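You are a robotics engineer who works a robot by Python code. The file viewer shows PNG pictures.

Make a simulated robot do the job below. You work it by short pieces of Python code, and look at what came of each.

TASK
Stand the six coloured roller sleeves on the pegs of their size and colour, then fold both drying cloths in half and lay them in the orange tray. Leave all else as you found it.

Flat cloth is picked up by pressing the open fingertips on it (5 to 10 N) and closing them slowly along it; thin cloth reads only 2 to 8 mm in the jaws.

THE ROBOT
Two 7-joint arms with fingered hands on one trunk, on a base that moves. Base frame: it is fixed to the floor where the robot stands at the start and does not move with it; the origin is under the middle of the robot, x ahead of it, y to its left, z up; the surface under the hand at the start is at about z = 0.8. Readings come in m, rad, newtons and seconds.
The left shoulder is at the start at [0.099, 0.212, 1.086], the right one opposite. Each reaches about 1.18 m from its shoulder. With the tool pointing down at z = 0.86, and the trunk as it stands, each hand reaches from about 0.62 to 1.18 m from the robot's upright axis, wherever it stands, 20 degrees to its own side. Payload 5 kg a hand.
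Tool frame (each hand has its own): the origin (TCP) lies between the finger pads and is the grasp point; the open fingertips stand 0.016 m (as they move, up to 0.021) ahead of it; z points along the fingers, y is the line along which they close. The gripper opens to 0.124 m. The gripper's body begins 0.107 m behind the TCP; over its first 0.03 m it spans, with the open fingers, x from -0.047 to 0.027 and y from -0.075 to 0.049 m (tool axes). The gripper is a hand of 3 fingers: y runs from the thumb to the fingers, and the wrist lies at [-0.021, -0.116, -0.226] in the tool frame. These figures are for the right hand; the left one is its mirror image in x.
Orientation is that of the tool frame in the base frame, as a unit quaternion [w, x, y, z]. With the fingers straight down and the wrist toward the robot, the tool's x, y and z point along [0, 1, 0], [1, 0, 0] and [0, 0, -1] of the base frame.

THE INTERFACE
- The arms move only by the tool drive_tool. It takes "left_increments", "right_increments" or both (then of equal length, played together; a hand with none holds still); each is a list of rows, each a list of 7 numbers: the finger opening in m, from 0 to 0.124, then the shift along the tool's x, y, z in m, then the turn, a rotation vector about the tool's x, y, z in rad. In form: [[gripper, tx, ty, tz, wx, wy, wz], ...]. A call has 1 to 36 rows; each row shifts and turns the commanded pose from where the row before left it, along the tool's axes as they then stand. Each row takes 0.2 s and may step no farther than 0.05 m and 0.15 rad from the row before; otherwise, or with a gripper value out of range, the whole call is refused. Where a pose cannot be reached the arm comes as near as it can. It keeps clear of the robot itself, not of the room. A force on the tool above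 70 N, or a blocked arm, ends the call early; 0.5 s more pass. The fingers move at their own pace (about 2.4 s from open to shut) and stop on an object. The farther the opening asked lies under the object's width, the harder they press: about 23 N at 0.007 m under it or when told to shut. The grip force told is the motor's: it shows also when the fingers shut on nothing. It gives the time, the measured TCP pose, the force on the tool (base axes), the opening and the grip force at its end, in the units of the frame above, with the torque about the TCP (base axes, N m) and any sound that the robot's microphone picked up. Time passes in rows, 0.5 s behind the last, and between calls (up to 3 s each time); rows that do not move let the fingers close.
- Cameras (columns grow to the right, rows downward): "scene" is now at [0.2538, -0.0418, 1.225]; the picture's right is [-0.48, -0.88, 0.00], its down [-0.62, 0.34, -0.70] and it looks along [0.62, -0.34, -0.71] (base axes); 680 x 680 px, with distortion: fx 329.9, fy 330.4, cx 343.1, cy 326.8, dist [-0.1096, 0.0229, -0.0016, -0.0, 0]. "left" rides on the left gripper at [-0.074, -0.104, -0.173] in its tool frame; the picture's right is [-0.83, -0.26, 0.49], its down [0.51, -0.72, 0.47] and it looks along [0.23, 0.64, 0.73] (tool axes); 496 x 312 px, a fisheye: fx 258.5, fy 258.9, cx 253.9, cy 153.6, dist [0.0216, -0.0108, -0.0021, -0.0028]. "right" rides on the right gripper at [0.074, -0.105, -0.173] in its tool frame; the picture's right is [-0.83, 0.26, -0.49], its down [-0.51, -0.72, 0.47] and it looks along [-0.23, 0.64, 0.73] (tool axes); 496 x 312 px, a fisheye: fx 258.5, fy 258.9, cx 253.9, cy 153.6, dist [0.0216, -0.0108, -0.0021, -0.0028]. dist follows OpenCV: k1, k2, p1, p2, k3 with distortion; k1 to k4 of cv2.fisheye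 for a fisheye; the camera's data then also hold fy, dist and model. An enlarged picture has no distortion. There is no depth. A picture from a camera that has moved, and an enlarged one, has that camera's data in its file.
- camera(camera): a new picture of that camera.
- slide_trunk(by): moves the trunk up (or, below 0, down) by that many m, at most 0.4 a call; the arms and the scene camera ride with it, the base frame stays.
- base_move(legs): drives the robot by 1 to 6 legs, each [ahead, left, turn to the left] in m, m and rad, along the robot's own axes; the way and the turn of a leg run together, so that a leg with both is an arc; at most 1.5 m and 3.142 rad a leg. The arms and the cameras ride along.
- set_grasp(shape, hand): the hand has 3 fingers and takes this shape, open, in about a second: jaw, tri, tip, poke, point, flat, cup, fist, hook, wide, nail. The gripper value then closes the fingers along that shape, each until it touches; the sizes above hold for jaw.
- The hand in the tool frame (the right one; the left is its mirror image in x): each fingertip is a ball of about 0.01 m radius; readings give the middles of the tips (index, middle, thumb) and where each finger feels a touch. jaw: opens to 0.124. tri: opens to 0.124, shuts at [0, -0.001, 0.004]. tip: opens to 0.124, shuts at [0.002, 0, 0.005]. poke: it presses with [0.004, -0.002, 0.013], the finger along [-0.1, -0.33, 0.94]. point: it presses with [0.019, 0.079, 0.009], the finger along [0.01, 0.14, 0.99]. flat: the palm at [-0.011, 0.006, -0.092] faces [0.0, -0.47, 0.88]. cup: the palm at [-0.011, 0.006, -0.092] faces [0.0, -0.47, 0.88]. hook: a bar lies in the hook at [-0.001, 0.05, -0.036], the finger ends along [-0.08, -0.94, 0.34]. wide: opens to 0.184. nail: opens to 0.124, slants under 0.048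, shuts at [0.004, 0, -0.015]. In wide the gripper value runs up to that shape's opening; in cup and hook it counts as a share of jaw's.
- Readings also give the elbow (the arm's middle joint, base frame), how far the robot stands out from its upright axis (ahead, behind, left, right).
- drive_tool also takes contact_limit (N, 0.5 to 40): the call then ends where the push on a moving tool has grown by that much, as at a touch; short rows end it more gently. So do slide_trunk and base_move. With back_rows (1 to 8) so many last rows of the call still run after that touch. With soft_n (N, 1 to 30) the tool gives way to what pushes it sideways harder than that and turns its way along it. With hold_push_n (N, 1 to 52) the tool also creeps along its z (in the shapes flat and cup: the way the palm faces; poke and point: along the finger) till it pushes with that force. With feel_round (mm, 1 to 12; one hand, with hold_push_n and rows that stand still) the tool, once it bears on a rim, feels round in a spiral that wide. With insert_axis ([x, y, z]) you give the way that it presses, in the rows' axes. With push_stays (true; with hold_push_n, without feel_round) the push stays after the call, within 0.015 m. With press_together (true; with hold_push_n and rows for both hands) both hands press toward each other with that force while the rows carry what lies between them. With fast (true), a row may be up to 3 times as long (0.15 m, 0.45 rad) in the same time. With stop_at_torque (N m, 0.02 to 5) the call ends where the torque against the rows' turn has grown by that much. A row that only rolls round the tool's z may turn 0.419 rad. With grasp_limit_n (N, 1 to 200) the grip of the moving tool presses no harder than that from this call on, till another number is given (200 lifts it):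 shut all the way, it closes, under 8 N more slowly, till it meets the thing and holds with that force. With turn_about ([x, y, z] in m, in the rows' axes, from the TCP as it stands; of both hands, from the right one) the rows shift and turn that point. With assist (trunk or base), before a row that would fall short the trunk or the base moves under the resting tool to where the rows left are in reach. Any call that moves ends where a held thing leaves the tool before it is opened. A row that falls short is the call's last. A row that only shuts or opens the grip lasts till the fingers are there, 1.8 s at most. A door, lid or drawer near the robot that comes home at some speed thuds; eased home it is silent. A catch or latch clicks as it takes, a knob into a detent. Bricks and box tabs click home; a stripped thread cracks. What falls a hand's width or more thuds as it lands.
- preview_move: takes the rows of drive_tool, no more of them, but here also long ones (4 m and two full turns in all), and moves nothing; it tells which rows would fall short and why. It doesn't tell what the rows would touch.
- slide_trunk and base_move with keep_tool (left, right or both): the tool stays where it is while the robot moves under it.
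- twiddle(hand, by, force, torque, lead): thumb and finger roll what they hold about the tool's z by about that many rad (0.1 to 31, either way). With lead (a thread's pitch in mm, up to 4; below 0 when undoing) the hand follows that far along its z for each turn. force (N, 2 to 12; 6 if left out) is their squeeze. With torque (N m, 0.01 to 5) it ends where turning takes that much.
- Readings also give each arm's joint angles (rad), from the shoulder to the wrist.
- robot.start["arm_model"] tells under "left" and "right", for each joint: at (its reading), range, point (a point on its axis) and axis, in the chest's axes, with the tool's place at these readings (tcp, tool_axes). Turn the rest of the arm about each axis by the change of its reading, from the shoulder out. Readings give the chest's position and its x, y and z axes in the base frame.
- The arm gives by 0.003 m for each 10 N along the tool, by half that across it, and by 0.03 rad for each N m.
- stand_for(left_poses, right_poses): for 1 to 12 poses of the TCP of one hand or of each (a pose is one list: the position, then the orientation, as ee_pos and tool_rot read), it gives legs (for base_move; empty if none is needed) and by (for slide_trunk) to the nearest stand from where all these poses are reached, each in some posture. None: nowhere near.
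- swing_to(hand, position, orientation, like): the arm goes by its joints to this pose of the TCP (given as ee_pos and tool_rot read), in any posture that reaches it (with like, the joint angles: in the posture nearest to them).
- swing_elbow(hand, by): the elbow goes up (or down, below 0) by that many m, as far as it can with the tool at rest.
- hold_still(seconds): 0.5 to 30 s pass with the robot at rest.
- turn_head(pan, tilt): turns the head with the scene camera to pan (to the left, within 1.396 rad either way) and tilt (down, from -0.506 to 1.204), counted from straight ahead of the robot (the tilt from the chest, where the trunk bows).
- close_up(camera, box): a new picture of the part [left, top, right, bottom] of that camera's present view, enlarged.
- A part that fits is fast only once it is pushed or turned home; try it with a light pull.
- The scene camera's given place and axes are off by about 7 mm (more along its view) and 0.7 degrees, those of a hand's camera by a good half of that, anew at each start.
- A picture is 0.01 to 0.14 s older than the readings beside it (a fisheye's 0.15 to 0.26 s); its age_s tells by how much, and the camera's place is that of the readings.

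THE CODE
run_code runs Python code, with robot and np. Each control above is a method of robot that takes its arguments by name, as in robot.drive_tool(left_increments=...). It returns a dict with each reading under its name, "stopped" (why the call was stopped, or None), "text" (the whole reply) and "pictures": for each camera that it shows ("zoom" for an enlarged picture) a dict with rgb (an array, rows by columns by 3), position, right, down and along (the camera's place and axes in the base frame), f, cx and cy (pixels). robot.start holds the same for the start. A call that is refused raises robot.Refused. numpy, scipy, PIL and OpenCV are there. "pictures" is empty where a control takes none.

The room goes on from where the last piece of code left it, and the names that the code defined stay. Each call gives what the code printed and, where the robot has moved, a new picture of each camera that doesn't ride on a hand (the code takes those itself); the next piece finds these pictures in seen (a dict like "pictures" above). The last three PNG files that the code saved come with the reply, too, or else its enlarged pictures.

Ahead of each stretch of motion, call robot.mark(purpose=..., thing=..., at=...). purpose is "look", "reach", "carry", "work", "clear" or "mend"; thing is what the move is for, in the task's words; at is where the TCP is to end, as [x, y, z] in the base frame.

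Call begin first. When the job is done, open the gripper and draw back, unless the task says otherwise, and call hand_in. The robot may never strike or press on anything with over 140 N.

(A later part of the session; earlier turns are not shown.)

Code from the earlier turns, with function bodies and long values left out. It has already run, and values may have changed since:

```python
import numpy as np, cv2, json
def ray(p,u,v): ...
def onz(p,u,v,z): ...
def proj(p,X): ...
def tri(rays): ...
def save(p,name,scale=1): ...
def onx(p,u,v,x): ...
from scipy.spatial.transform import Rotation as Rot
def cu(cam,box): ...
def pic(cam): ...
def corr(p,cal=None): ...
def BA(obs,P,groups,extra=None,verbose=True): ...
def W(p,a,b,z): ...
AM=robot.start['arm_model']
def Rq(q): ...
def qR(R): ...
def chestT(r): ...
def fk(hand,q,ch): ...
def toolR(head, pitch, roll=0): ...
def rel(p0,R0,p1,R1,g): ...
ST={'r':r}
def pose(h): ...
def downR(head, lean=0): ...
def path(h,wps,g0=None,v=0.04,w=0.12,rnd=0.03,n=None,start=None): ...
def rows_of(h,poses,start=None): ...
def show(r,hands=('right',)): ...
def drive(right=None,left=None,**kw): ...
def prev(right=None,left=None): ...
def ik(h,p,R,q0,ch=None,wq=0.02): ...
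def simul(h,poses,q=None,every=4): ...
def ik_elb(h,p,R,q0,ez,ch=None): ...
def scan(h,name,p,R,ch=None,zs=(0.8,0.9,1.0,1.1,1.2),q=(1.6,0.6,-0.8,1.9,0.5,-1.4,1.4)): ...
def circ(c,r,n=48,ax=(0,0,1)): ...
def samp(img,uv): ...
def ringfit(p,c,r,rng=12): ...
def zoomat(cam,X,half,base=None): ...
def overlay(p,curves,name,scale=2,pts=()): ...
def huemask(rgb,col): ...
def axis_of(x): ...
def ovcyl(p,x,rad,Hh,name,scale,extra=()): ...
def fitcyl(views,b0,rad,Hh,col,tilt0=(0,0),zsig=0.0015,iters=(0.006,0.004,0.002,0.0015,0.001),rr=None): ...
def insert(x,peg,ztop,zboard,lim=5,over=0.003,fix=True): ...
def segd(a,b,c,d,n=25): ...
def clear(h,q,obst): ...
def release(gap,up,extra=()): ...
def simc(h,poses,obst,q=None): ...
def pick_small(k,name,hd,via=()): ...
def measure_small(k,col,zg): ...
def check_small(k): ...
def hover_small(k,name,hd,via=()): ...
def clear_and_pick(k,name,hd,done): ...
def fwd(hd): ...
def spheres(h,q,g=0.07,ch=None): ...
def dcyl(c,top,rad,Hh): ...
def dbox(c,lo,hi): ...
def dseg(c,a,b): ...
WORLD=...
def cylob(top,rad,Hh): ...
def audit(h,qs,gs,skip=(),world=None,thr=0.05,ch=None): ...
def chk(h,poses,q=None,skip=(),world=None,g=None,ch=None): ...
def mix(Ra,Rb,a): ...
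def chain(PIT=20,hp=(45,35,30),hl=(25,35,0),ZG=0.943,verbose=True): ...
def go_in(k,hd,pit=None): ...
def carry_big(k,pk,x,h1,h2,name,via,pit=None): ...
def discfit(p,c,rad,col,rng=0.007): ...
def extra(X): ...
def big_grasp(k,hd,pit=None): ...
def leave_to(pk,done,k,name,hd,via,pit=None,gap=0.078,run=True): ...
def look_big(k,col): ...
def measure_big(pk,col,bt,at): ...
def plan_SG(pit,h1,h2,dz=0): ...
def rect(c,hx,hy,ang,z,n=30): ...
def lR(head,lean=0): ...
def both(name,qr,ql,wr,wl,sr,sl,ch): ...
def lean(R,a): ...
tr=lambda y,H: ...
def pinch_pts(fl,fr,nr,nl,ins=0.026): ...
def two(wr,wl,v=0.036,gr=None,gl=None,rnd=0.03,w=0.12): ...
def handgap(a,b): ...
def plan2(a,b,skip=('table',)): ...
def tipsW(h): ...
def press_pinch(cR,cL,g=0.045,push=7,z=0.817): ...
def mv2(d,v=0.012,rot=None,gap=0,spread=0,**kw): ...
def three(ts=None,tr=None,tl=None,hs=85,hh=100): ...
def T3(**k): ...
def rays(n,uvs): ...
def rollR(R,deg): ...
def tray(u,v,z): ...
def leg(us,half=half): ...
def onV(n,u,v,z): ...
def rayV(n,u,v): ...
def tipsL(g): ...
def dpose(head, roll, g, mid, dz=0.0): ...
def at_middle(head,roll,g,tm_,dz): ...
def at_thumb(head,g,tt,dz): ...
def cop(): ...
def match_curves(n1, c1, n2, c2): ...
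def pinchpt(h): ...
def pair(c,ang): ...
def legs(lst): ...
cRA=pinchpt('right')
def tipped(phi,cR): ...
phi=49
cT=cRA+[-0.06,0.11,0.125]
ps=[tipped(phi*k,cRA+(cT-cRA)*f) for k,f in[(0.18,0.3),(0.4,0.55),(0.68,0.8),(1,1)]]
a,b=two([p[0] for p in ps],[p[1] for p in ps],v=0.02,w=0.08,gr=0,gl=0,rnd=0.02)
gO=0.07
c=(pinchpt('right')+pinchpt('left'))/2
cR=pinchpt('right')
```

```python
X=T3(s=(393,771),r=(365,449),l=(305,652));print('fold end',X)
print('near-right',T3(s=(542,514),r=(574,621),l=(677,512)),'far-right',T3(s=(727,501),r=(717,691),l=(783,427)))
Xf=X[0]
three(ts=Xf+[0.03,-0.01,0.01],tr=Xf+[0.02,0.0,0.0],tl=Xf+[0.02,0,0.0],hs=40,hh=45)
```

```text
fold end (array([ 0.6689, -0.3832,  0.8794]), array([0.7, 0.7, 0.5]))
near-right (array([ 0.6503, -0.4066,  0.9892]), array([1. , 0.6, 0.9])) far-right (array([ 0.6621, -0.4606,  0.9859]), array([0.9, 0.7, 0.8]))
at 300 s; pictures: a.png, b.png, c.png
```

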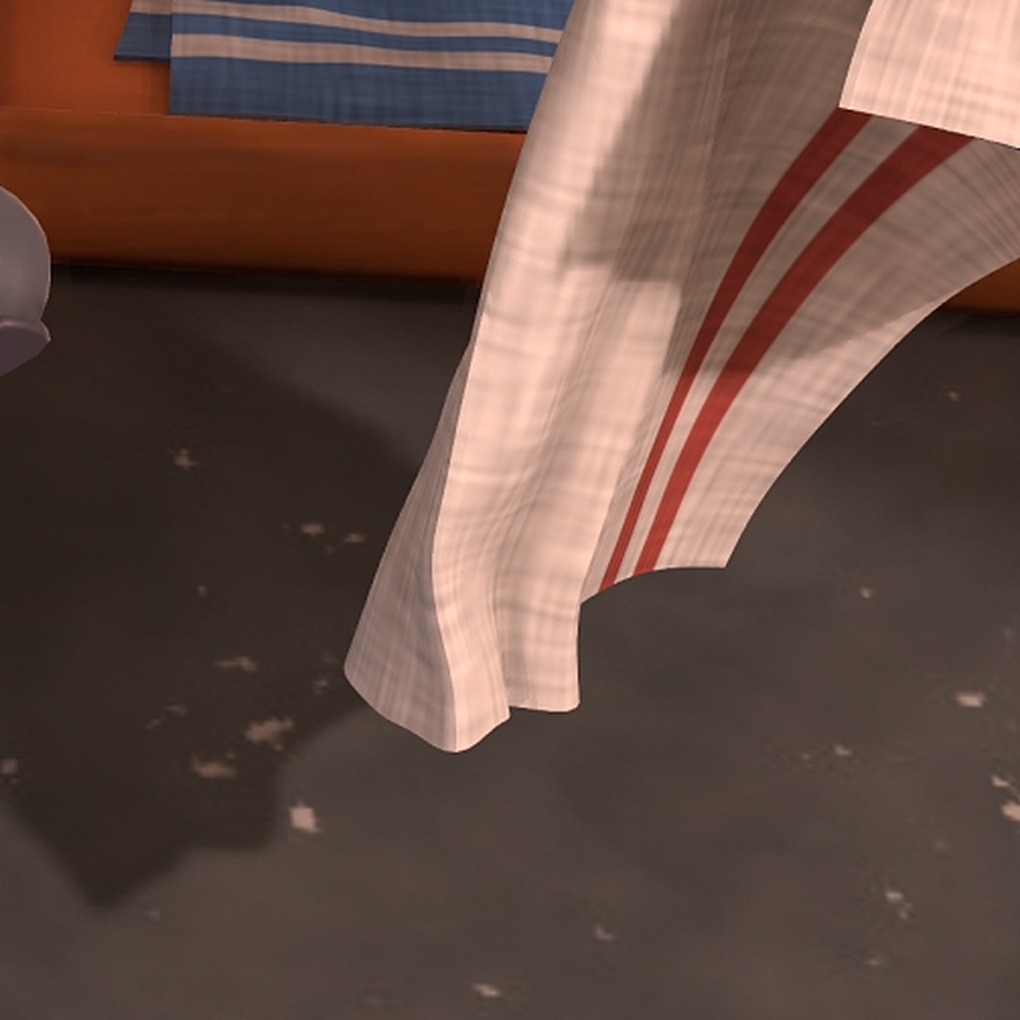

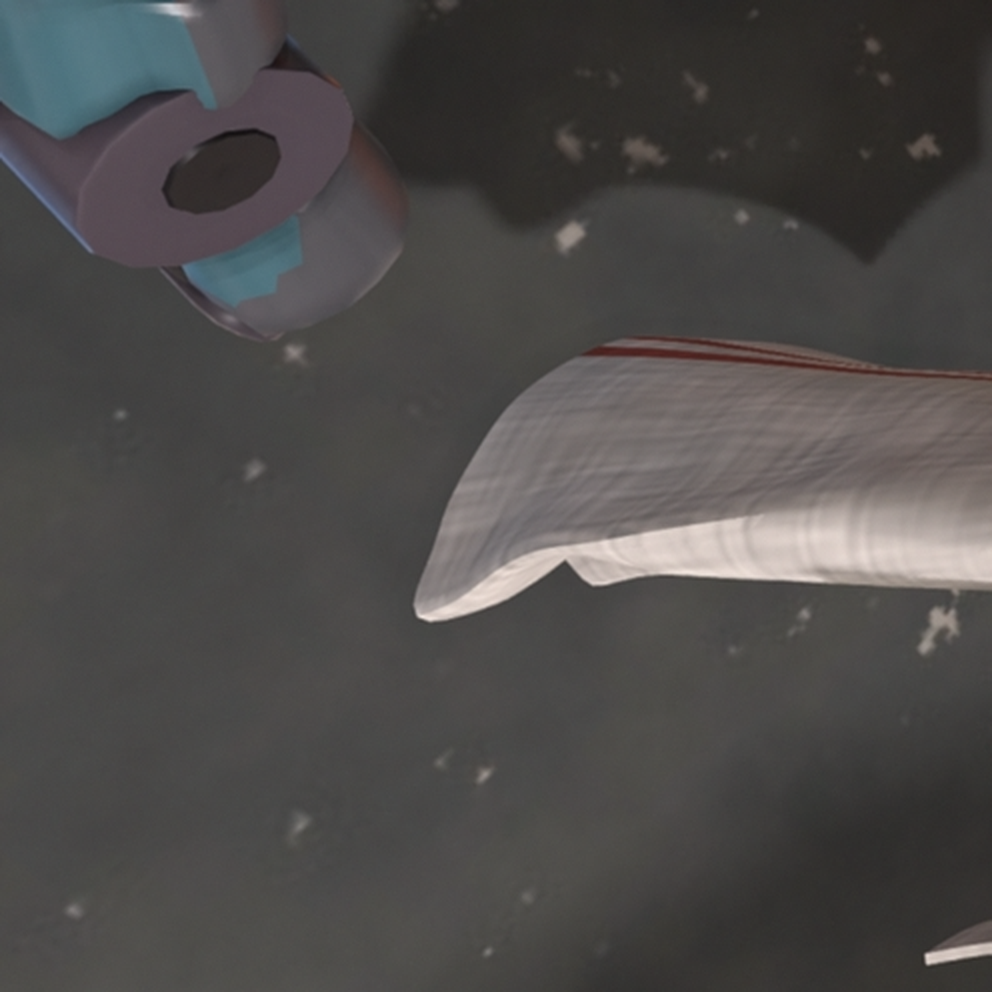

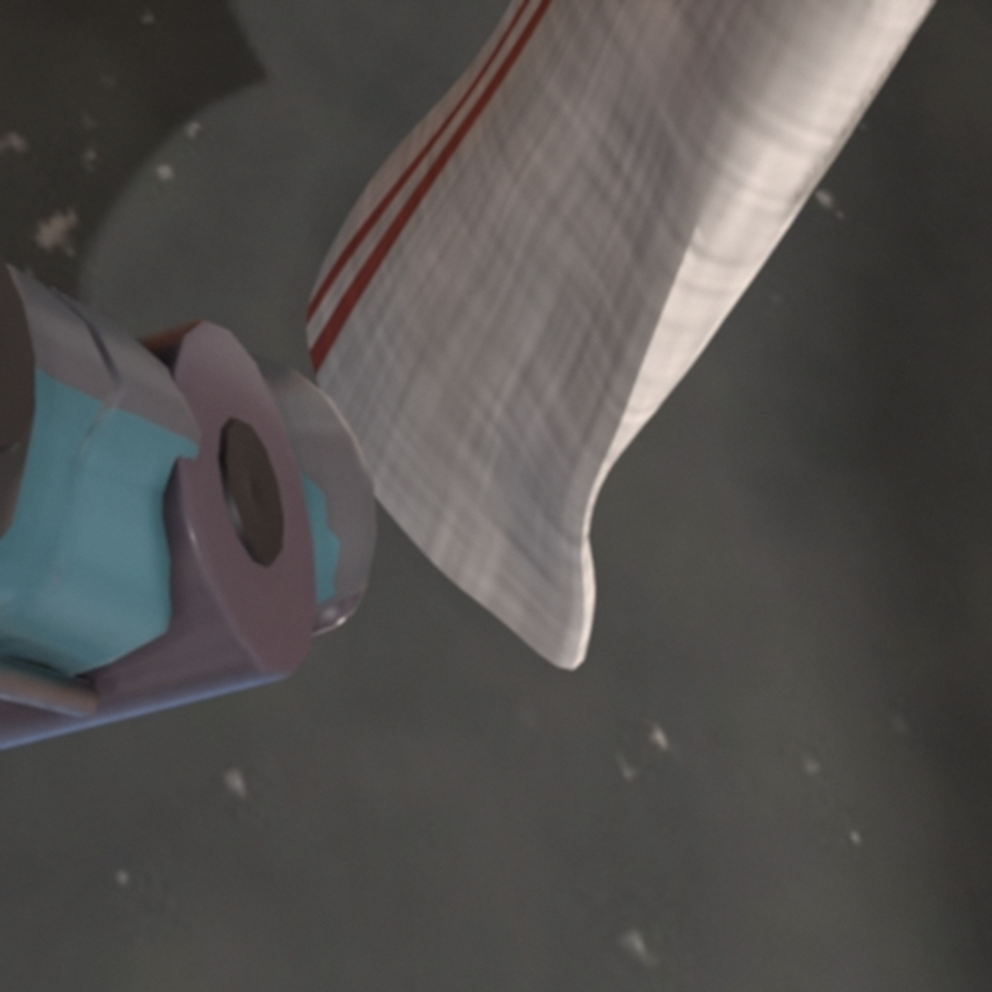

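```python
print('apex',T3(s=(457,751),r=(422,618),l=(572,668)))
print('far stripe',T3(r=(582,355),l=(316,373)))
print('hump1',T3(s=(575,708),r=(598,585)))
print('far edge');
for X,e in match_curves('r',[(440,530),(465,470),(510,405)],'l',[(572,668),(510,620),(440,565),(375,495),(345,430),(316,373)]): print(np.round(X,4),round(e*1000,1))
print('ridge')
for X,e in match_curves('s',[(456,700),(447,650),(434,590),(437,520),(450,460),(470,350)],'l',[(572,668),(585,600),(585,530),(600,470),(635,380),(665,300),(695,225),(740,100)]): print(np.round(X,4),round(e*1000,1))
print('near corner ray',[np.round(onV('s',726,566,z),3) for z in (0.85,0.86,0.87,0.88)])
print('near stripe ray',[np.round(onV('s',601,591,z),3) for z in (0.85,0.86,0.87,0.88)])
print(pinchpt('right'),pose('left'))
```

```text
apex (array([ 0.6616, -0.3825,  0.8818]), array([1.1, 0.9, 0.8]))
far stripe (array([ 0.7064, -0.3777,  0.8617]), array([0.6, 0.6]))
hump1 (array([ 0.6815, -0.402 ,  0.871 ]), array([0.4, 0.4]))
far edge
[ 0.6699 -0.3747  0.8851] 0.0
[ 0.6786 -0.3728  0.8795] 0.0
[ 0.6902 -0.372   0.8741] 0.0
ridge
[ 0.6633 -0.3808  0.8883] 0.0
[ 0.6651 -0.3791  0.8952] 0.0
[ 0.668  -0.3769  0.9026] 0.0
[ 0.6729 -0.3771  0.9101] 0.0
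[ 0.6764 -0.3784  0.9168] 0.1
[ 0.6823 -0.3802  0.9297] 0.1
near corner ray [array([ 0.736, -0.436,  0.85 ]), array([ 0.724, -0.432,  0.86 ]), array([ 0.712, -0.428,  0.87 ]), array([ 0.7  , -0.424,  0.88 ])]
near stripe ray [array([ 0.731, -0.417,  0.85 ]), array([ 0.719, -0.413,  0.86 ]), array([ 0.707, -0.41 ,  0.87 ]), array([ 0.695, -0.406,  0.88 ])]
[ 0.7062 -0.4199  1.0601] (array([ 0.712 , -0.3148,  0.9573]), array([[ 0.0457,  0.9971, -0.0606],
       [ 0.6662, -0.0756, -0.7419],
       [-0.7443, -0.0065, -0.6678]]))
at 300 s; pictures: none, as the robot has not moved
```

```python
def sideR(h,eps):
    h=np.radians(h);e=np.radians(eps);y=np.array([np.cos(h),np.sin(h),0]);z=np.array([np.sin(h)*np.cos(e),-np.cos(h)*np.cos(e),-np.sin(e)]);return np.stack([np.cross(y,z),y,z],1)
G=np.array([0.686,-0.386,0.904]);pl_,Rl_=pose('left')
for h,eps in[(60,24),(55,30),(50,30)]:
    RG=sideR(h,eps);pre=G-0.045*RG[:,2]
    b=path('left',[(np.array([0.675,-0.33,0.945]),mix(Rl_,RG,0.55),0.066),(pre,RG,0.062),(G,RG,0.062)],g0=0.07,v=0.022,w=0.11,rnd=0.012)
    print(h,eps,len(b));chk('left',b);handgap([pose('right')+(0,)]*len(b),b);prev(left=rows_of('left',b))
```

```text
60 24 16
  near: {'table': (0.028, 'elbow', 9)} | joint margin 0.07 j6 | max step 0.15 | q [ 1.29  0.17 -1.05  2.22 -0.52 -1.88  2.26] elb [ 0.41 -0.02  0.72]
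  between hands (0.015, 'cam', 'cam', 0)
every row is in reach
left fingertips at the last pose, as now bent (base frame): [[0.717, -0.351, 0.91], [0.707, -0.347, 0.887], [0.667, -0.428, 0.903]]
55 30 15
  near: {'table': (0.0, 'elbow', 11)} | joint margin 0.03 j6 | max step 0.14 | q [ 1.36  0.22 -1.04  2.24 -0.33 -1.92  2.23] elb [0.43 0.   0.75]
  between hands (0.014, 'cam', 'cam', 1)
every row is in reach
left fingertips at the last pose, as now bent (base frame): [[0.72, -0.355, 0.909], [0.709, -0.348, 0.888], [0.663, -0.426, 0.902]]
50 30 14
  near: {'table': (0.01, 'elbow', 14)} | joint margin 0.11 j4 | max step 0.14 | q [ 1.34  0.25 -1.01  2.27 -0.27 -1.83  2.19] elb [0.42 0.02 0.74]
  between hands (0.014, 'cam', 'cam', 1)
every row is in reach
left fingertips at the last pose, as now bent (base frame): [[0.723, -0.358, 0.909], [0.712, -0.35, 0.888], [0.66, -0.424, 0.902]]
at 300 s; pictures: scene
```

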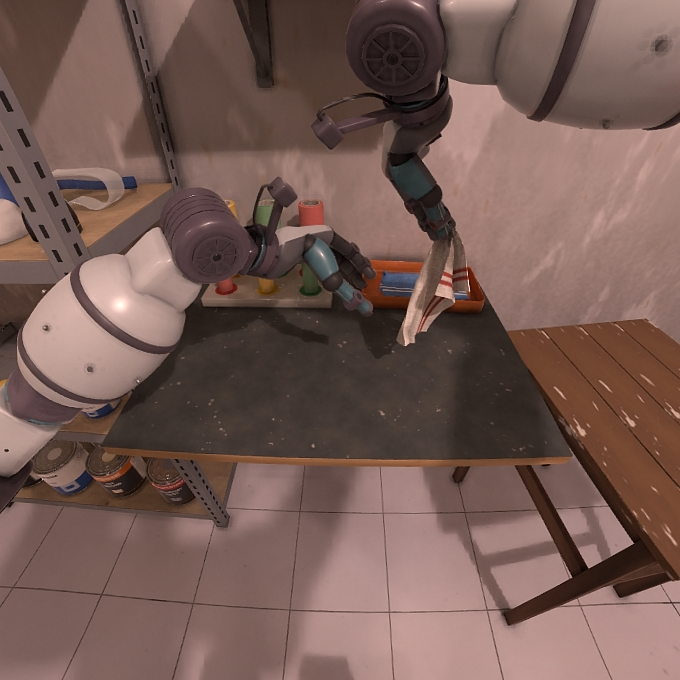

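```python
prB,RrB=pose('right');cRB=pinchpt('right')
def turned(psi,d,unroll=0):
    Q=Rot.from_rotvec([0,0,np.radians(psi)]).as_matrix();R2=Q@rollR(RrB,unroll);c2=cRB+d
    return (c2-R2@(RrB.T@(cRB-prB)),R2,0),c2+Q@(G-cRB)
for psi,d,un,h,eps in[(-45,[0,0.03,0.0],0,20,35),(-55,[0,0.03,0.0],0,12,35),(-55,[-0.02,0.05,0.0],10,12,35),(-65,[-0.02,0.05,0.0],10,3,35)]:
    wR,G2=turned(psi,np.array(d),un)
    a=path('right',[wR],g0=0,v=0.02,w=0.08)
    RG=sideR(h,eps);pre=G2-0.045*RG[:,2]
    b=path('left',[(pre,RG,0.062)],g0=0.07,n=len(a));b2=path('left',[(G2,RG,0.062)],g0=0.062,n=4,start=(pre,RG))
    print(psi,d,un,h,eps,len(a),np.round(G2,3));chk('right',a);chk('left',b+b2);handgap(a+[a[-1]]*4,b+b2)
```

```text
-45 [0, 0.03, 0.0] 0 20 35 14 [ 0.716 -0.352  0.904]
  near: {'wshelf': (0.046, 'wrist', 14)} | joint margin 0.00 j6 | max step 0.06 | q [ 2.75  0.39 -1.9   1.63  1.63 -2.01  1.49] elb [ 0.49 -0.65  1.31]
  near: {'table': (0.031, 'fore', 18)} | joint margin 0.21 j4 | max step 0.06 | q [ 1.34  0.5  -0.77  2.24  0.36 -1.32  1.81] elb [0.4  0.14 0.77]
  between hands (0.012, 'cam', 'cam', 2)
-55 [0, 0.03, 0.0] 0 12 35 16 [ 0.722 -0.354  0.904]
  near: {'wshelf': (0.04, 'wrist', 16)} | joint margin 0.00 j6 | max step 0.06 | q [ 2.79  0.35 -1.99  1.57  1.75 -2.01  1.61] elb [ 0.49 -0.63  1.33]
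  near: {'table': (0.029, 'fore', 20)} | joint margin 0.28 j4 | max step 0.04 | q [ 1.35  0.54 -0.74  2.19  0.52 -1.2   1.68] elb [0.4  0.15 0.78]
  between hands (0.011, 'cam', 'cam', 2)
-55 [-0.02, 0.05, 0.0] 10 12 35 16 [ 0.702 -0.334  0.904]
  near: {'wshelf': (0.044, 'wrist', 16)} | joint margin 0.00 j6 | max step 0.07 | q [ 2.73  0.44 -1.82  1.7   1.7  -2.01  1.8 ] elb [ 0.49 -0.67  1.3 ]
  near: {'table': (0.045, 'fore', 20)} | joint margin 0.22 j4 | max step 0.03 | q [ 1.32  0.59 -0.72  2.25  0.54 -1.2   1.69] elb [0.38 0.17 0.78]
  between hands (0.014, 'cam', 'cam', 1)
-65 [-0.02, 0.05, 0.0] 10 3 35 18 [ 0.708 -0.337  0.904]
  near: {'wshelf': (0.035, 'wrist', 18)} | joint margin 0.00 j6 | max step 0.07 | q [ 2.77  0.42 -1.89  1.65  1.81 -2.01  1.94] elb [ 0.48 -0.66  1.32]
  near: {'table': (0.043, 'fore', 22)} | joint margin 0.32 j4 | max step 0.03 | q [ 1.34  0.61 -0.71  2.17  0.75 -1.08  1.5 ] elb [0.39 0.19 0.8 ]
  between hands (0.013, 'cam', 'cam', 2)
at 300 s; pictures: none, as the robot has not moved
```

```python
def margins(h,poses):
    q=ST['r'][h+'_joint angles'];qs=[];em=0
    for p,R,g in poses: q,e=ik(h,p,R,q,None);qs.append(q);em=max(em,e)
    rg=np.array(AM[h]['range']);Q=np.array(qs);m=np.minimum(Q-rg[:,0],rg[:,1]-Q)
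    cl=min((f(c)-rad) for qq in qs[::2]+[qs[-1]] for nm,c,rad in spheres(h,qq,0.06) for k,f in WORLD.items())
    return round(m.min(),2),int(m.min(0).argmin()+1),round(cl,3),round(em,3)
import itertools
res=[]
for psi,dx,dy,un in itertools.product((-35,-50,-65),(-0.03,0.04),(-0.06,0.0,0.06),(0,15)):
    wR,G2=turned(psi,np.array([dx,dy,0.0]),un)
    a=path('right',[wR],g0=0,n=8)
    h=62+psi;RG=sideR(h,38);pre=G2-0.045*RG[:,2]
    b=path('left',[(pre,RG,0.062),(G2,RG,0.062)],g0=0.07,n=8)
    mr,ml=margins('right',a),margins('left',b)
    print(psi,dx,dy,un,mr,ml)
```

```text
-35 -0.03 -0.06 0 (np.float64(0.0), 6, np.float64(0.072), np.float64(0.0)) (np.float64(0.2), 4, np.float64(-0.019), np.float64(0.0))
-35 -0.03 -0.06 15 (np.float64(0.11), 6, np.float64(0.077), np.float64(0.0)) (np.float64(0.2), 4, np.float64(-0.019), np.float64(0.0))
-35 -0.03 0.0 0 (np.float64(0.0), 6, np.float64(0.072), np.float64(0.0)) (np.float64(0.15), 4, np.float64(0.007), np.float64(0.0))
-35 -0.03 0.0 15 (np.float64(0.1), 6, np.float64(0.077), np.float64(0.0)) (np.float64(0.15), 4, np.float64(0.007), np.float64(0.0))
-35 -0.03 0.06 0 (np.float64(0.0), 6, np.float64(0.072), np.float64(0.0)) (np.float64(0.1), 4, np.float64(0.047), np.float64(0.0))
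-35 -0.03 0.06 15 (np.float64(0.09), 6, np.float64(0.077), np.float64(0.0)) (np.float64(0.1), 4, np.float64(0.047), np.float64(0.0))
-35 0.04 -0.06 0 (np.float64(0.03), 6, np.float64(0.041), np.float64(0.0)) (np.float64(0.33), 4, np.float64(-0.03), np.float64(0.0))
-35 0.04 -0.06 15 (np.float64(0.16), 6, np.float64(0.03), np.float64(0.0)) (np.float64(0.33), 4, np.float64(-0.03), np.float64(0.0))
-35 0.04 0.0 0 (np.float64(0.01), 6, np.float64(0.041), np.float64(0.0)) (np.float64(0.29), 4, np.float64(-0.008), np.float64(0.0))
-35 0.04 0.0 15 (np.float64(0.14), 6, np.float64(0.03), np.float64(0.0)) (np.float64(0.29), 4, np.float64(-0.008), np.float64(0.0))
-35 0.04 0.06 0 (np.float64(0.0), 6, np.float64(0.041), np.float64(0.0)) (np.float64(0.26), 4, np.float64(0.024), np.float64(0.0))
-35 0.04 0.06 15 (np.float64(0.13), 6, np.float64(0.03), np.float64(0.0)) (np.float64(0.26), 4, np.float64(0.024), np.float64(0.0))
-50 -0.03 -0.06 0 (np.float64(0.0), 6, np.float64(0.053), np.float64(0.0)) (np.float64(0.28), 4, np.float64(-0.011), np.float64(0.0))
-50 -0.03 -0.06 15 (np.float64(0.02), 6, np.float64(0.06), np.float64(0.0)) (np.float64(0.28), 4, np.float64(-0.011), np.float64(0.0))
-50 -0.03 0.0 0 (np.float64(0.0), 6, np.float64(0.053), np.float64(0.0)) (np.float64(0.24), 4, np.float64(0.025), np.float64(0.0))
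-50 -0.03 0.0 15 (np.float64(0.01), 6, np.float64(0.06), np.float64(0.0)) (np.float64(0.24), 4, np.float64(0.025), np.float64(0.0))
-50 -0.03 0.06 0 (np.float64(0.0), 6, np.float64(0.053), np.float64(0.0)) (np.float64(0.21), 4, np.float64(0.056), np.float64(0.0))
-50 -0.03 0.06 15 (np.float64(0.0), 6, np.float64(0.06), np.float64(0.0)) (np.float64(0.21), 4, np.float64(0.056), np.float64(0.0))
-50 0.04 -0.06 0 (np.float64(0.0), 6, np.float64(0.039), np.float64(0.0)) (np.float64(0.4), 4, np.float64(-0.027), np.float64(0.0))
-50 0.04 -0.06 15 (np.float64(0.06), 6, np.float64(0.022), np.float64(0.0)) (np.float64(0.4), 4, np.float64(-0.027), np.float64(0.0))
-50 0.04 0.0 0 (np.float64(0.0), 6, np.float64(0.039), np.float64(0.0)) (np.float64(0.39), 4, np.float64(0.006), np.float64(0.0))
-50 0.04 0.0 15 (np.float64(0.04), 6, np.float64(0.022), np.float64(0.0)) (np.float64(0.39), 4, np.float64(0.006), np.float64(0.0))
-50 0.04 0.06 0 (np.float64(0.0), 6, np.float64(0.039), np.float64(0.0)) (np.float64(0.37), 4, np.float64(0.031), np.float64(0.0))
-50 0.04 0.06 15 (np.float64(0.03), 6, np.float64(0.022), np.float64(0.0)) (np.float64(0.37), 4, np.float64(0.031), np.float64(0.0))
-65 -0.03 -0.06 0 (np.float64(0.0), 6, np.float64(0.042), np.float64(0.0)) (np.float64(0.39), 4, np.float64(-0.012), np.float64(0.0))
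-65 -0.03 -0.06 15 (np.float64(0.0), 6, np.float64(0.045), np.float64(0.0)) (np.float64(0.39), 4, np.float64(-0.012), np.float64(0.0))
-65 -0.03 0.0 0 (np.float64(0.0), 6, np.float64(0.042), np.float64(0.0)) (np.float64(0.37), 4, np.float64(0.022), np.float64(0.0))
-65 -0.03 0.0 15 (np.float64(0.0), 6, np.float64(0.045), np.float64(0.0)) (np.float64(0.37), 4, np.float64(0.022), np.float64(0.0))
-65 -0.03 0.06 0 (np.float64(0.0), 6, np.float64(0.042), np.float64(0.0)) (np.float64(0.35), 4, np.float64(0.055), np.float64(0.0))
-65 -0.03 0.06 15 (np.float64(0.0), 6, np.float64(0.045), np.float64(0.0)) (np.float64(0.35), 4, np.float64(0.055), np.float64(0.0))
-65 0.04 -0.06 0 (np.float64(0.0), 6, np.float64(0.033), np.float64(0.0)) (np.float64(0.4), 4, np.float64(-0.031), np.float64(0.0))
-65 0.04 -0.06 15 (np.float64(0.0), 6, np.float64(0.019), np.float64(0.0)) (np.float64(0.4), 4, np.float64(-0.031), np.float64(0.0))
-65 0.04 0.0 0 (np.float64(0.0), 6, np.float64(0.029), np.float64(0.0)) (np.float64(0.4), 4, np.float64(0.01), np.float64(0.0))
-65 0.04 0.0 15 (np.float64(0.0), 6, np.float64(0.019), np.float64(0.0)) (np.float64(0.4), 4, np.float64(0.01), np.float64(0.0))
-65 0.04 0.06 0 (np.float64(0.0), 6, np.float64(0.026), np.float64(0.0)) (np.float64(0.4), 4, np.float64(0.036), np.float64(0.0))
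-65 0.04 0.06 15 (np.float64(0.0), 6, np.float64(0.019), np.float64(0.0)) (np.float64(0.4), 4, np.float64(0.036), np.float64(0.0))
at 300 s; pictures: none, as the robot has not moved
```

```python
wR,G2=turned(-38,np.array([0.0,0.09,0.0]),17)
a=path('right',[wR],g0=0,v=0.02,w=0.06)
RG=sideR(24,36);pre=G2-0.065*RG[:,2]
pl_,Rl_=pose('left')
b=path('left',[((pl_+pre)/2+[0,0.02,0.0],mix(Rl_,RG,0.5),0.066),(pre,RG,0.066)],g0=0.07,n=len(a)-3);b+=[b[-1]]*3
print(len(a),G2,pre);chk('right',a);chk('left',b+path('left',[(G2,RG,0.062)],g0=0.062,n=4,start=(pre,RG)));handgap(a,b);prev(right=rows_of('right',a),left=rows_of('left',b))
```

```text
16 [ 0.7112 -0.2907  0.904 ] [ 0.6898 -0.2427  0.9422]
  near: {} | joint margin 0.10 j6 | max step 0.06 | q [ 2.65  0.45 -1.68  1.74  1.53 -1.91  1.63] elb [ 0.5  -0.67  1.27]
  near: {} | joint margin 0.13 j4 | max step 0.06 | q [ 1.3   0.61 -0.71  2.3   0.38 -1.34  1.84] elb [0.37 0.18 0.78]
  between hands (0.016, 'cam', 'cam', 0)
every row is in reach
left fingertips at the last pose, as now bent (base frame): [[0.736, -0.233, 0.947], [0.729, -0.22, 0.926], [0.65, -0.265, 0.94]]
right fingertips at the last pose, as now bent (base frame): [[0.714, -0.322, 1.057], [0.706, -0.345, 1.061], [0.704, -0.327, 1.062]]
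at 300 s; pictures: scene
```

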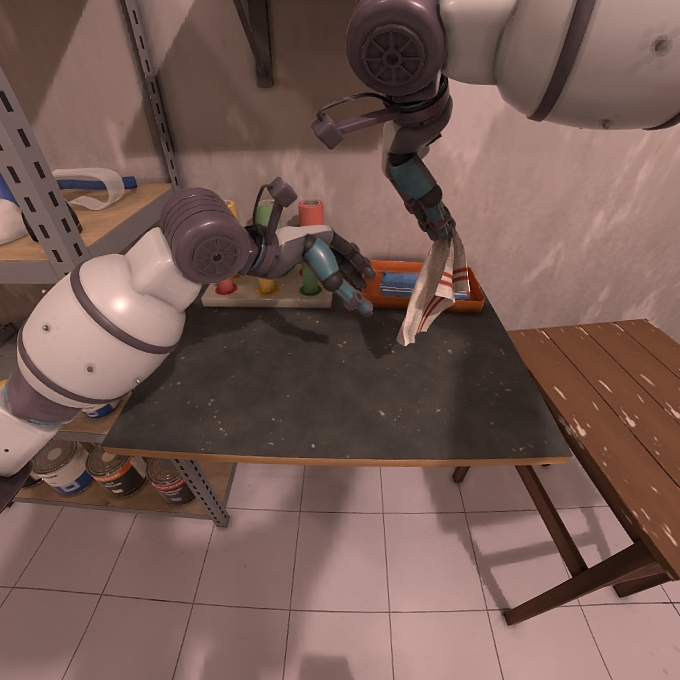

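```python
robot.mark(purpose="mend",thing="white drying cloth",at=np.round(pre,3).tolist())
r=drive(right=rows_of('right',a),left=rows_of('left',b))
cR=pinchpt('right');print(cR)
three(ts=cR-[0,-0.02,0.11],tr=cR-[0,-0.03,0.14],tl=cR-[0,-0.03,0.14],hs=95,hh=90)
```

```text
t 303.7 stopped: None
right pos [0.7151, -0.331, 1.0601] rot [-0.004, 0.856, 0.494, -0.152] F [0.5, 0.1, 0.4] gap 0.0 grip 23.0 elbow [0.5036, -0.6679, 1.2758] q [2.646, 0.442, -1.677, 1.73, 1.527, -1.913, 1.62]
left pos [0.6906, -0.2436, 0.9415] rot [0.38, 0.487, 0.747, -0.247] F [1.0, -0.8, 0.9] gap 0.0672 grip 0.1 elbow [0.3603, 0.2297, 0.8155] q [1.321, 0.726, -0.63, 2.382, 0.52, -1.36, 1.848]
   left joints allow a turn about the tool's z of : [6.283, -1.222]
   right joints allow a turn about the tool's z of : [1.222, -3.142]
[ 0.708  -0.3292  1.0599]
at 304 s; pictures: scene, a.png, b.png, c.png
```

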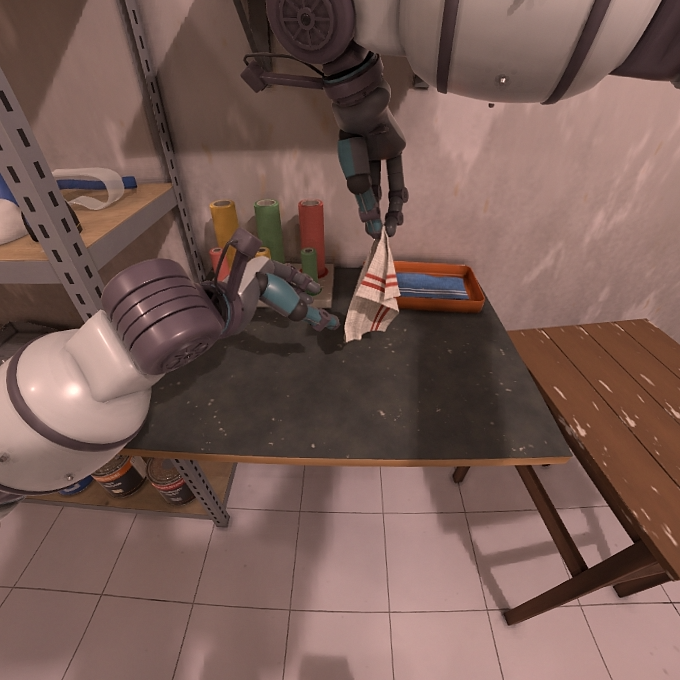

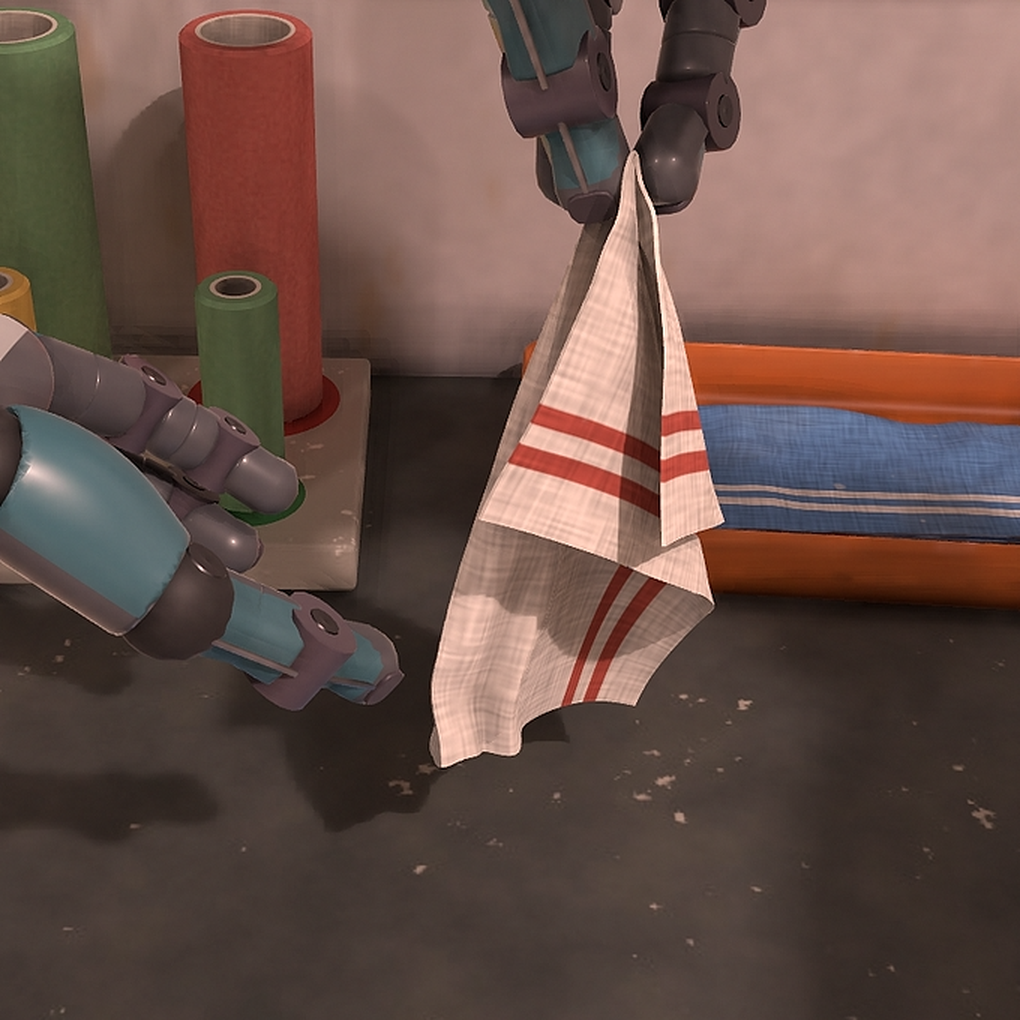

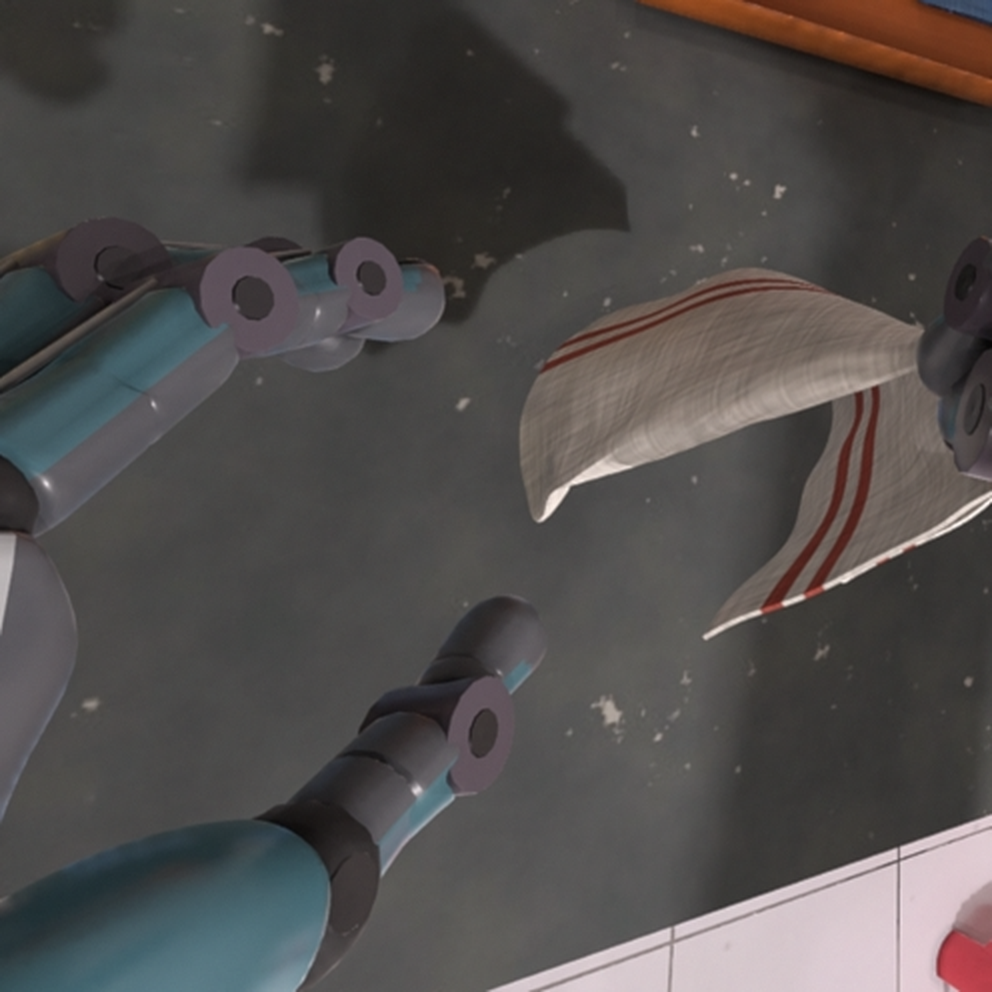

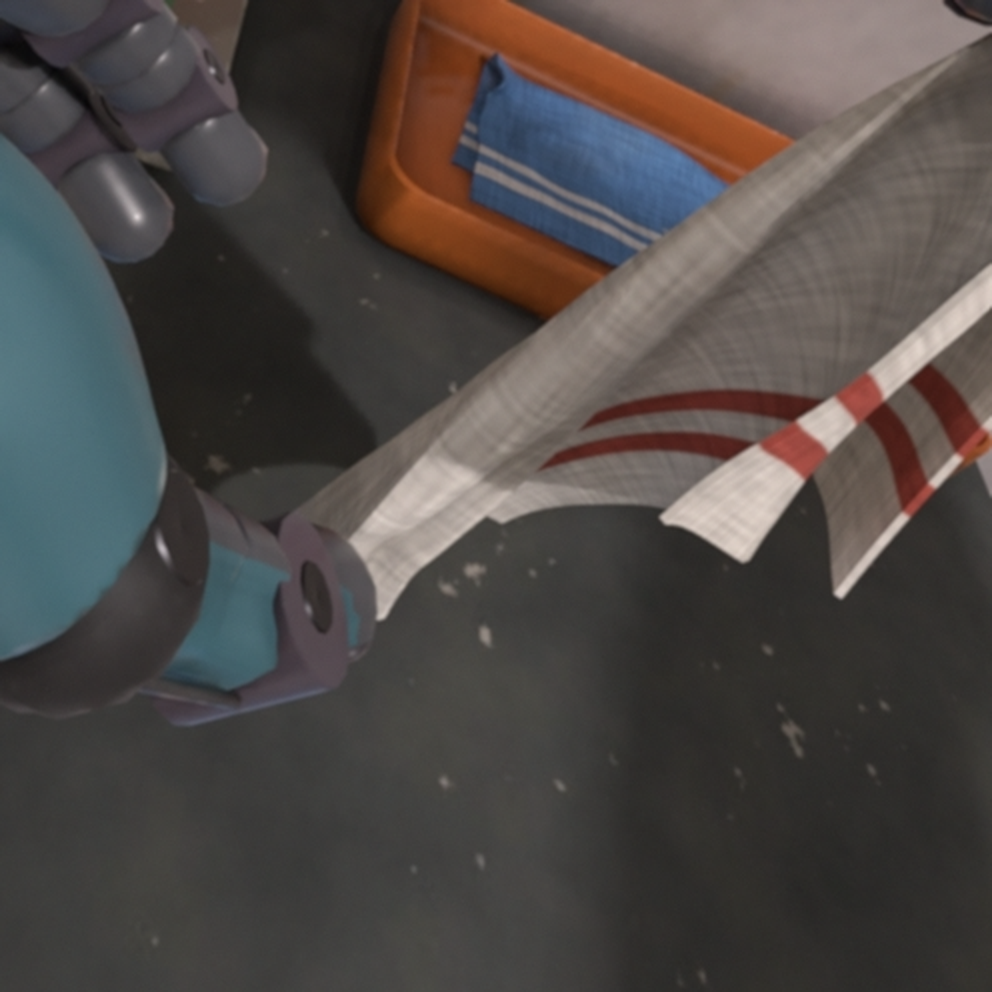

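```python
print('apex',T3(s=(443,767),r=(540,521)))
X0=T3(s=(443,767),r=(540,521))[0]
three(ts=X0+[0.02,-0.02,0.015],tr=X0+[0.015,-0.01,0.01],tl=X0+[0.02,-0.02,0.02],hs=40,hh=45)
```

```text
apex (array([ 0.6726, -0.2896,  0.8804]), array([0.4, 0.4]))
at 306 s; pictures: a.png, b.png, c.png
```

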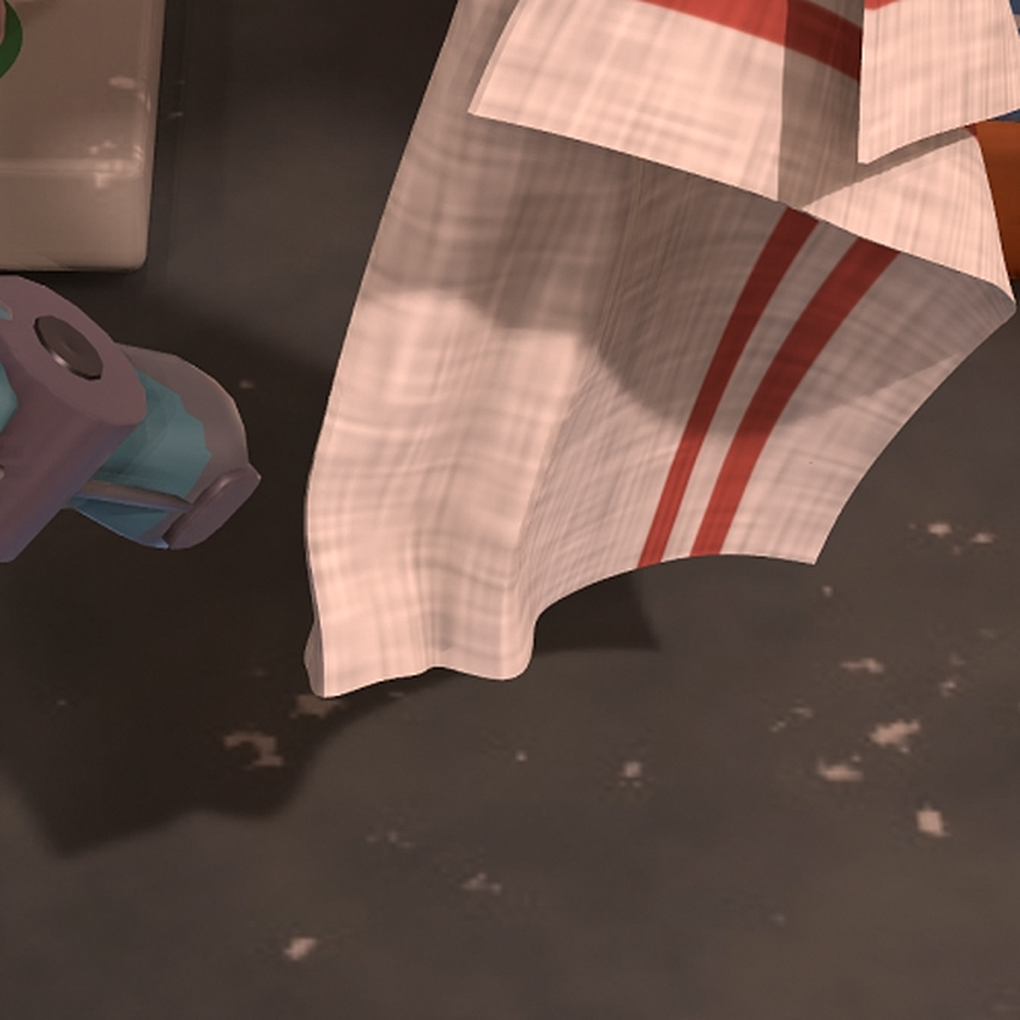

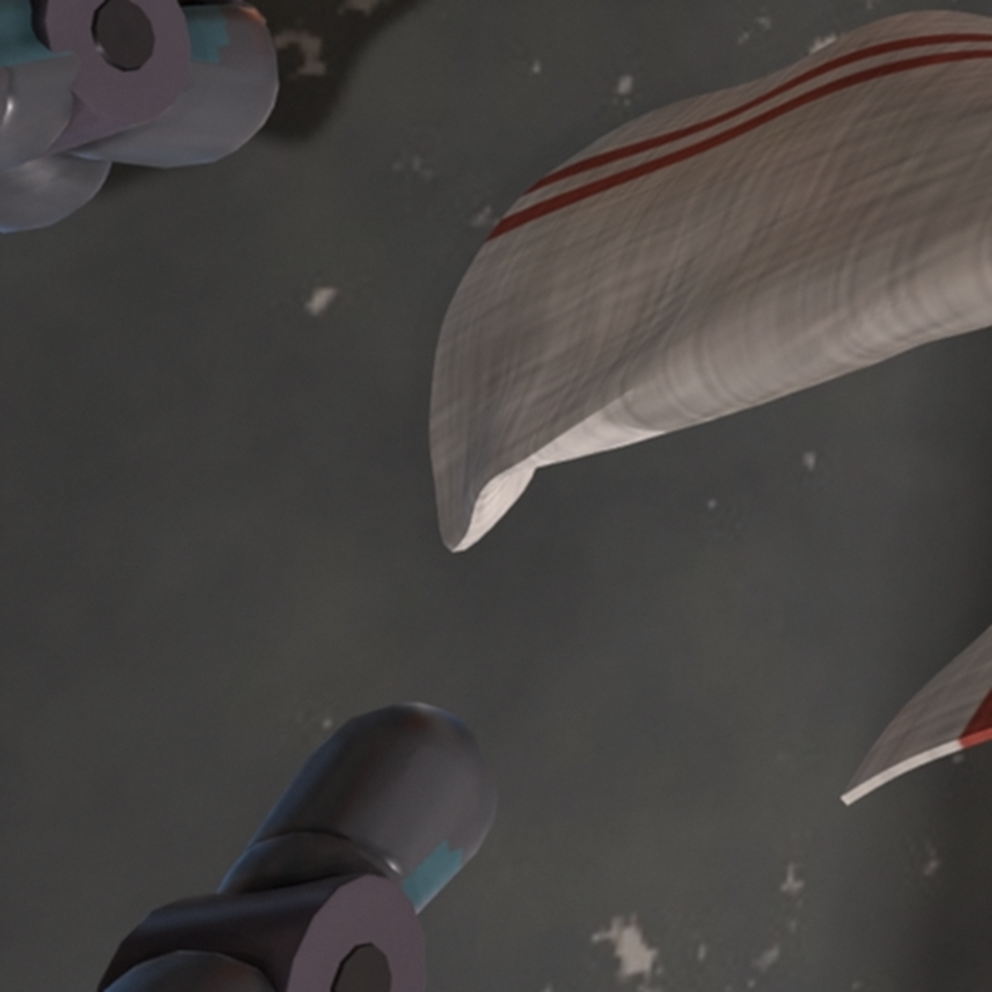

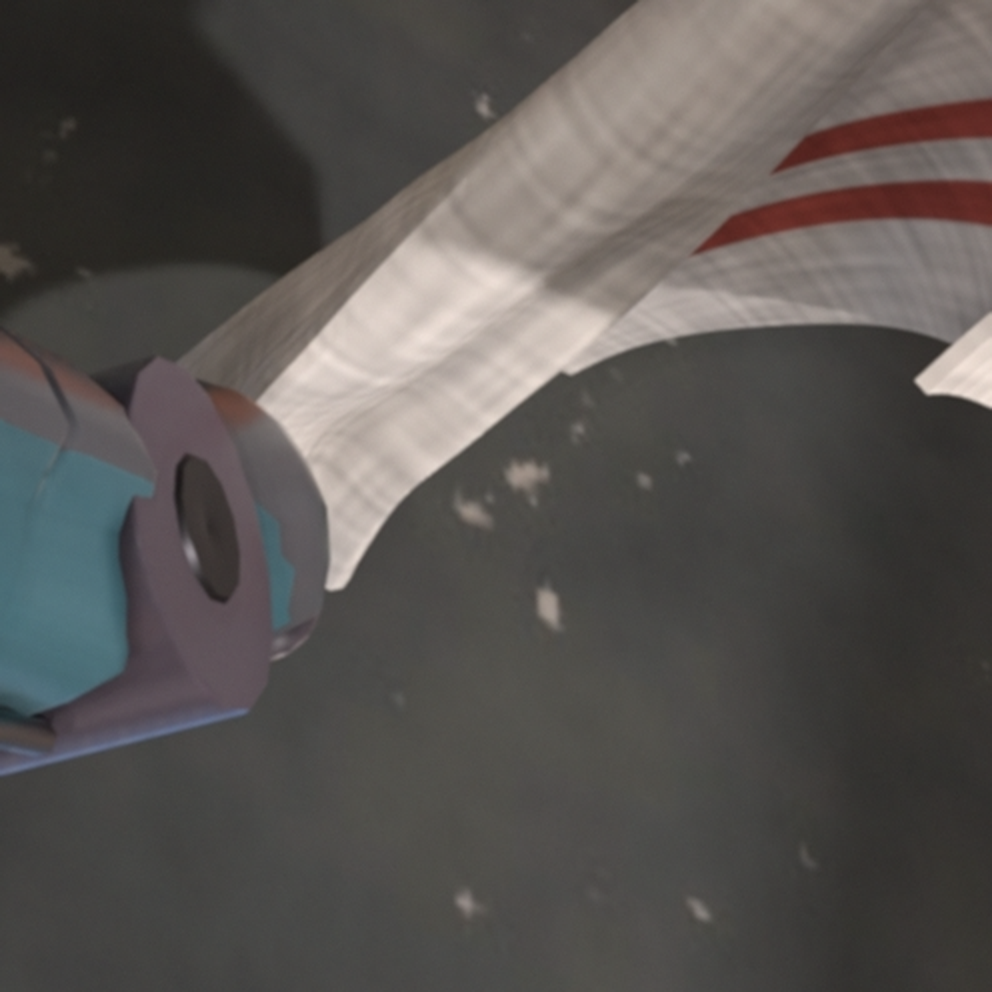

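```python
print('apex',T3(s=(325,696),r=(456,551)))
print('hump1',T3(s=(517,677),l=(338,590)),'near corner',T3(s=(815,564),l=(568,374)))
print('far stripe',[np.round(onV('r',488,240,z),4) for z in(0.86,0.865)],[np.round(onV('r',u,v,z),4) for u,v,z in[(430,430,0.877),(445,320,0.87)]])
print('ridge')
for X,e in match_curves('s',[(318,620),(307,540),(312,470),(335,380),(365,290)],'r',[(456,551),(472,520),(485,485),(520,462),(570,430),(630,398),(720,365),(850,320)]): print(np.round(X,4),round(e*1000,1))
print('hump1 ridge')
for X,e in match_curves('s',[(520,620),(522,540),(545,460),(578,370)],'l',[(338,590),(375,530),(415,490),(490,430),(568,365),(650,290),(730,215)]): print(np.round(X,4),round(e*1000,1))
print(np.round(tipsW('left'),3))
```

```text
apex (array([ 0.6723, -0.2862,  0.8814]), array([0.9, 0.9]))
hump1 (array([ 0.6915, -0.3113,  0.8673]), array([0.2, 0.2])) near corner (array([ 0.7496, -0.3598,  0.8394]), array([0.1, 0.1]))
far stripe [array([ 0.7171, -0.2949,  0.86  ]), array([ 0.717 , -0.2935,  0.865 ])] [array([ 0.6894, -0.2836,  0.877 ]), array([ 0.705 , -0.2865,  0.87  ])]
ridge
[ 0.6741 -0.2844  0.8923] 0.0
[ 0.6779 -0.2829  0.9023] 0.0
[ 0.6839 -0.2835  0.9088] 0.0
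[ 0.6882 -0.2863  0.9198] 0.0
[ 0.6926 -0.29    0.9307] 0.0
hump1 ridge
[ 0.6951 -0.3117  0.8745] 0.0
[ 0.6951 -0.3114  0.8883] 0.0
[ 0.6972 -0.314   0.9   ] 0.0
[ 0.7013 -0.318   0.9116] 0.1
[[ 0.734 -0.234  0.946]
 [ 0.728 -0.221  0.926]
 [ 0.652 -0.264  0.939]]
at 306 s; pictures: none, as the robot has not moved
```

```python
G=np.array([0.698,-0.2945,0.902]);pl_,Rl_=pose('left')
for h in (30,36):
    RG=sideR(h,36);b=path('left',[(G-0.03*RG[:,2],RG,0.066),(G,RG,0.066)],g0=0.066,v=0.013,rnd=0.01);print(h,len(b));chk('left',b)
RG=sideR(33,36);b=path('left',[(G-0.03*RG[:,2],RG,0.066),(G,RG,0.066)],g0=0.066,v=0.013,rnd=0.01)
handgap([pose('right')+(0,)]*len(b),b)
robot.mark(purpose="reach",thing="white drying cloth",at=np.round(G,3).tolist())
r=drive(left=rows_of('left',b));print(np.round(tipsW('left'),3))
three(ts=G+[0.0,-0.01,0.015],tr=G+[0.0,0,0.0],tl=G+[0.0,-0.01,0.01],hs=55,hh=65)
```

```text
30 8
  near: {} | joint margin 0.12 j4 | max step 0.06 | q [ 1.3   0.58 -0.76  2.35  0.26 -1.47  1.94] elb [0.38 0.17 0.78]
36 8
  near: {'table': (0.049, 'fore', 8)} | joint margin 0.10 j4 | max step 0.10 | q [ 1.31  0.53 -0.8   2.36  0.15 -1.58  2.01] elb [0.39 0.15 0.77]
  between hands (0.096, 'dip', 'cam', 7)
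t 308.2 stopped: None
left pos [0.6986, -0.2939, 0.9015] rot [0.4, 0.423, 0.783, -0.217] F [-0.1, 0.0, -0.3] gap 0.0672 grip 0.0 elbow [0.3828, 0.161, 0.7733] q [1.306, 0.555, -0.777, 2.356, 0.204, -1.524, 1.977]
   left joints allow a turn about the tool's z of : [6.283, -1.047]
[[ 0.74  -0.278  0.905]
 [ 0.732 -0.266  0.886]
 [ 0.664 -0.321  0.899]]
at 308 s; pictures: scene, a.png, b.png, c.png
```

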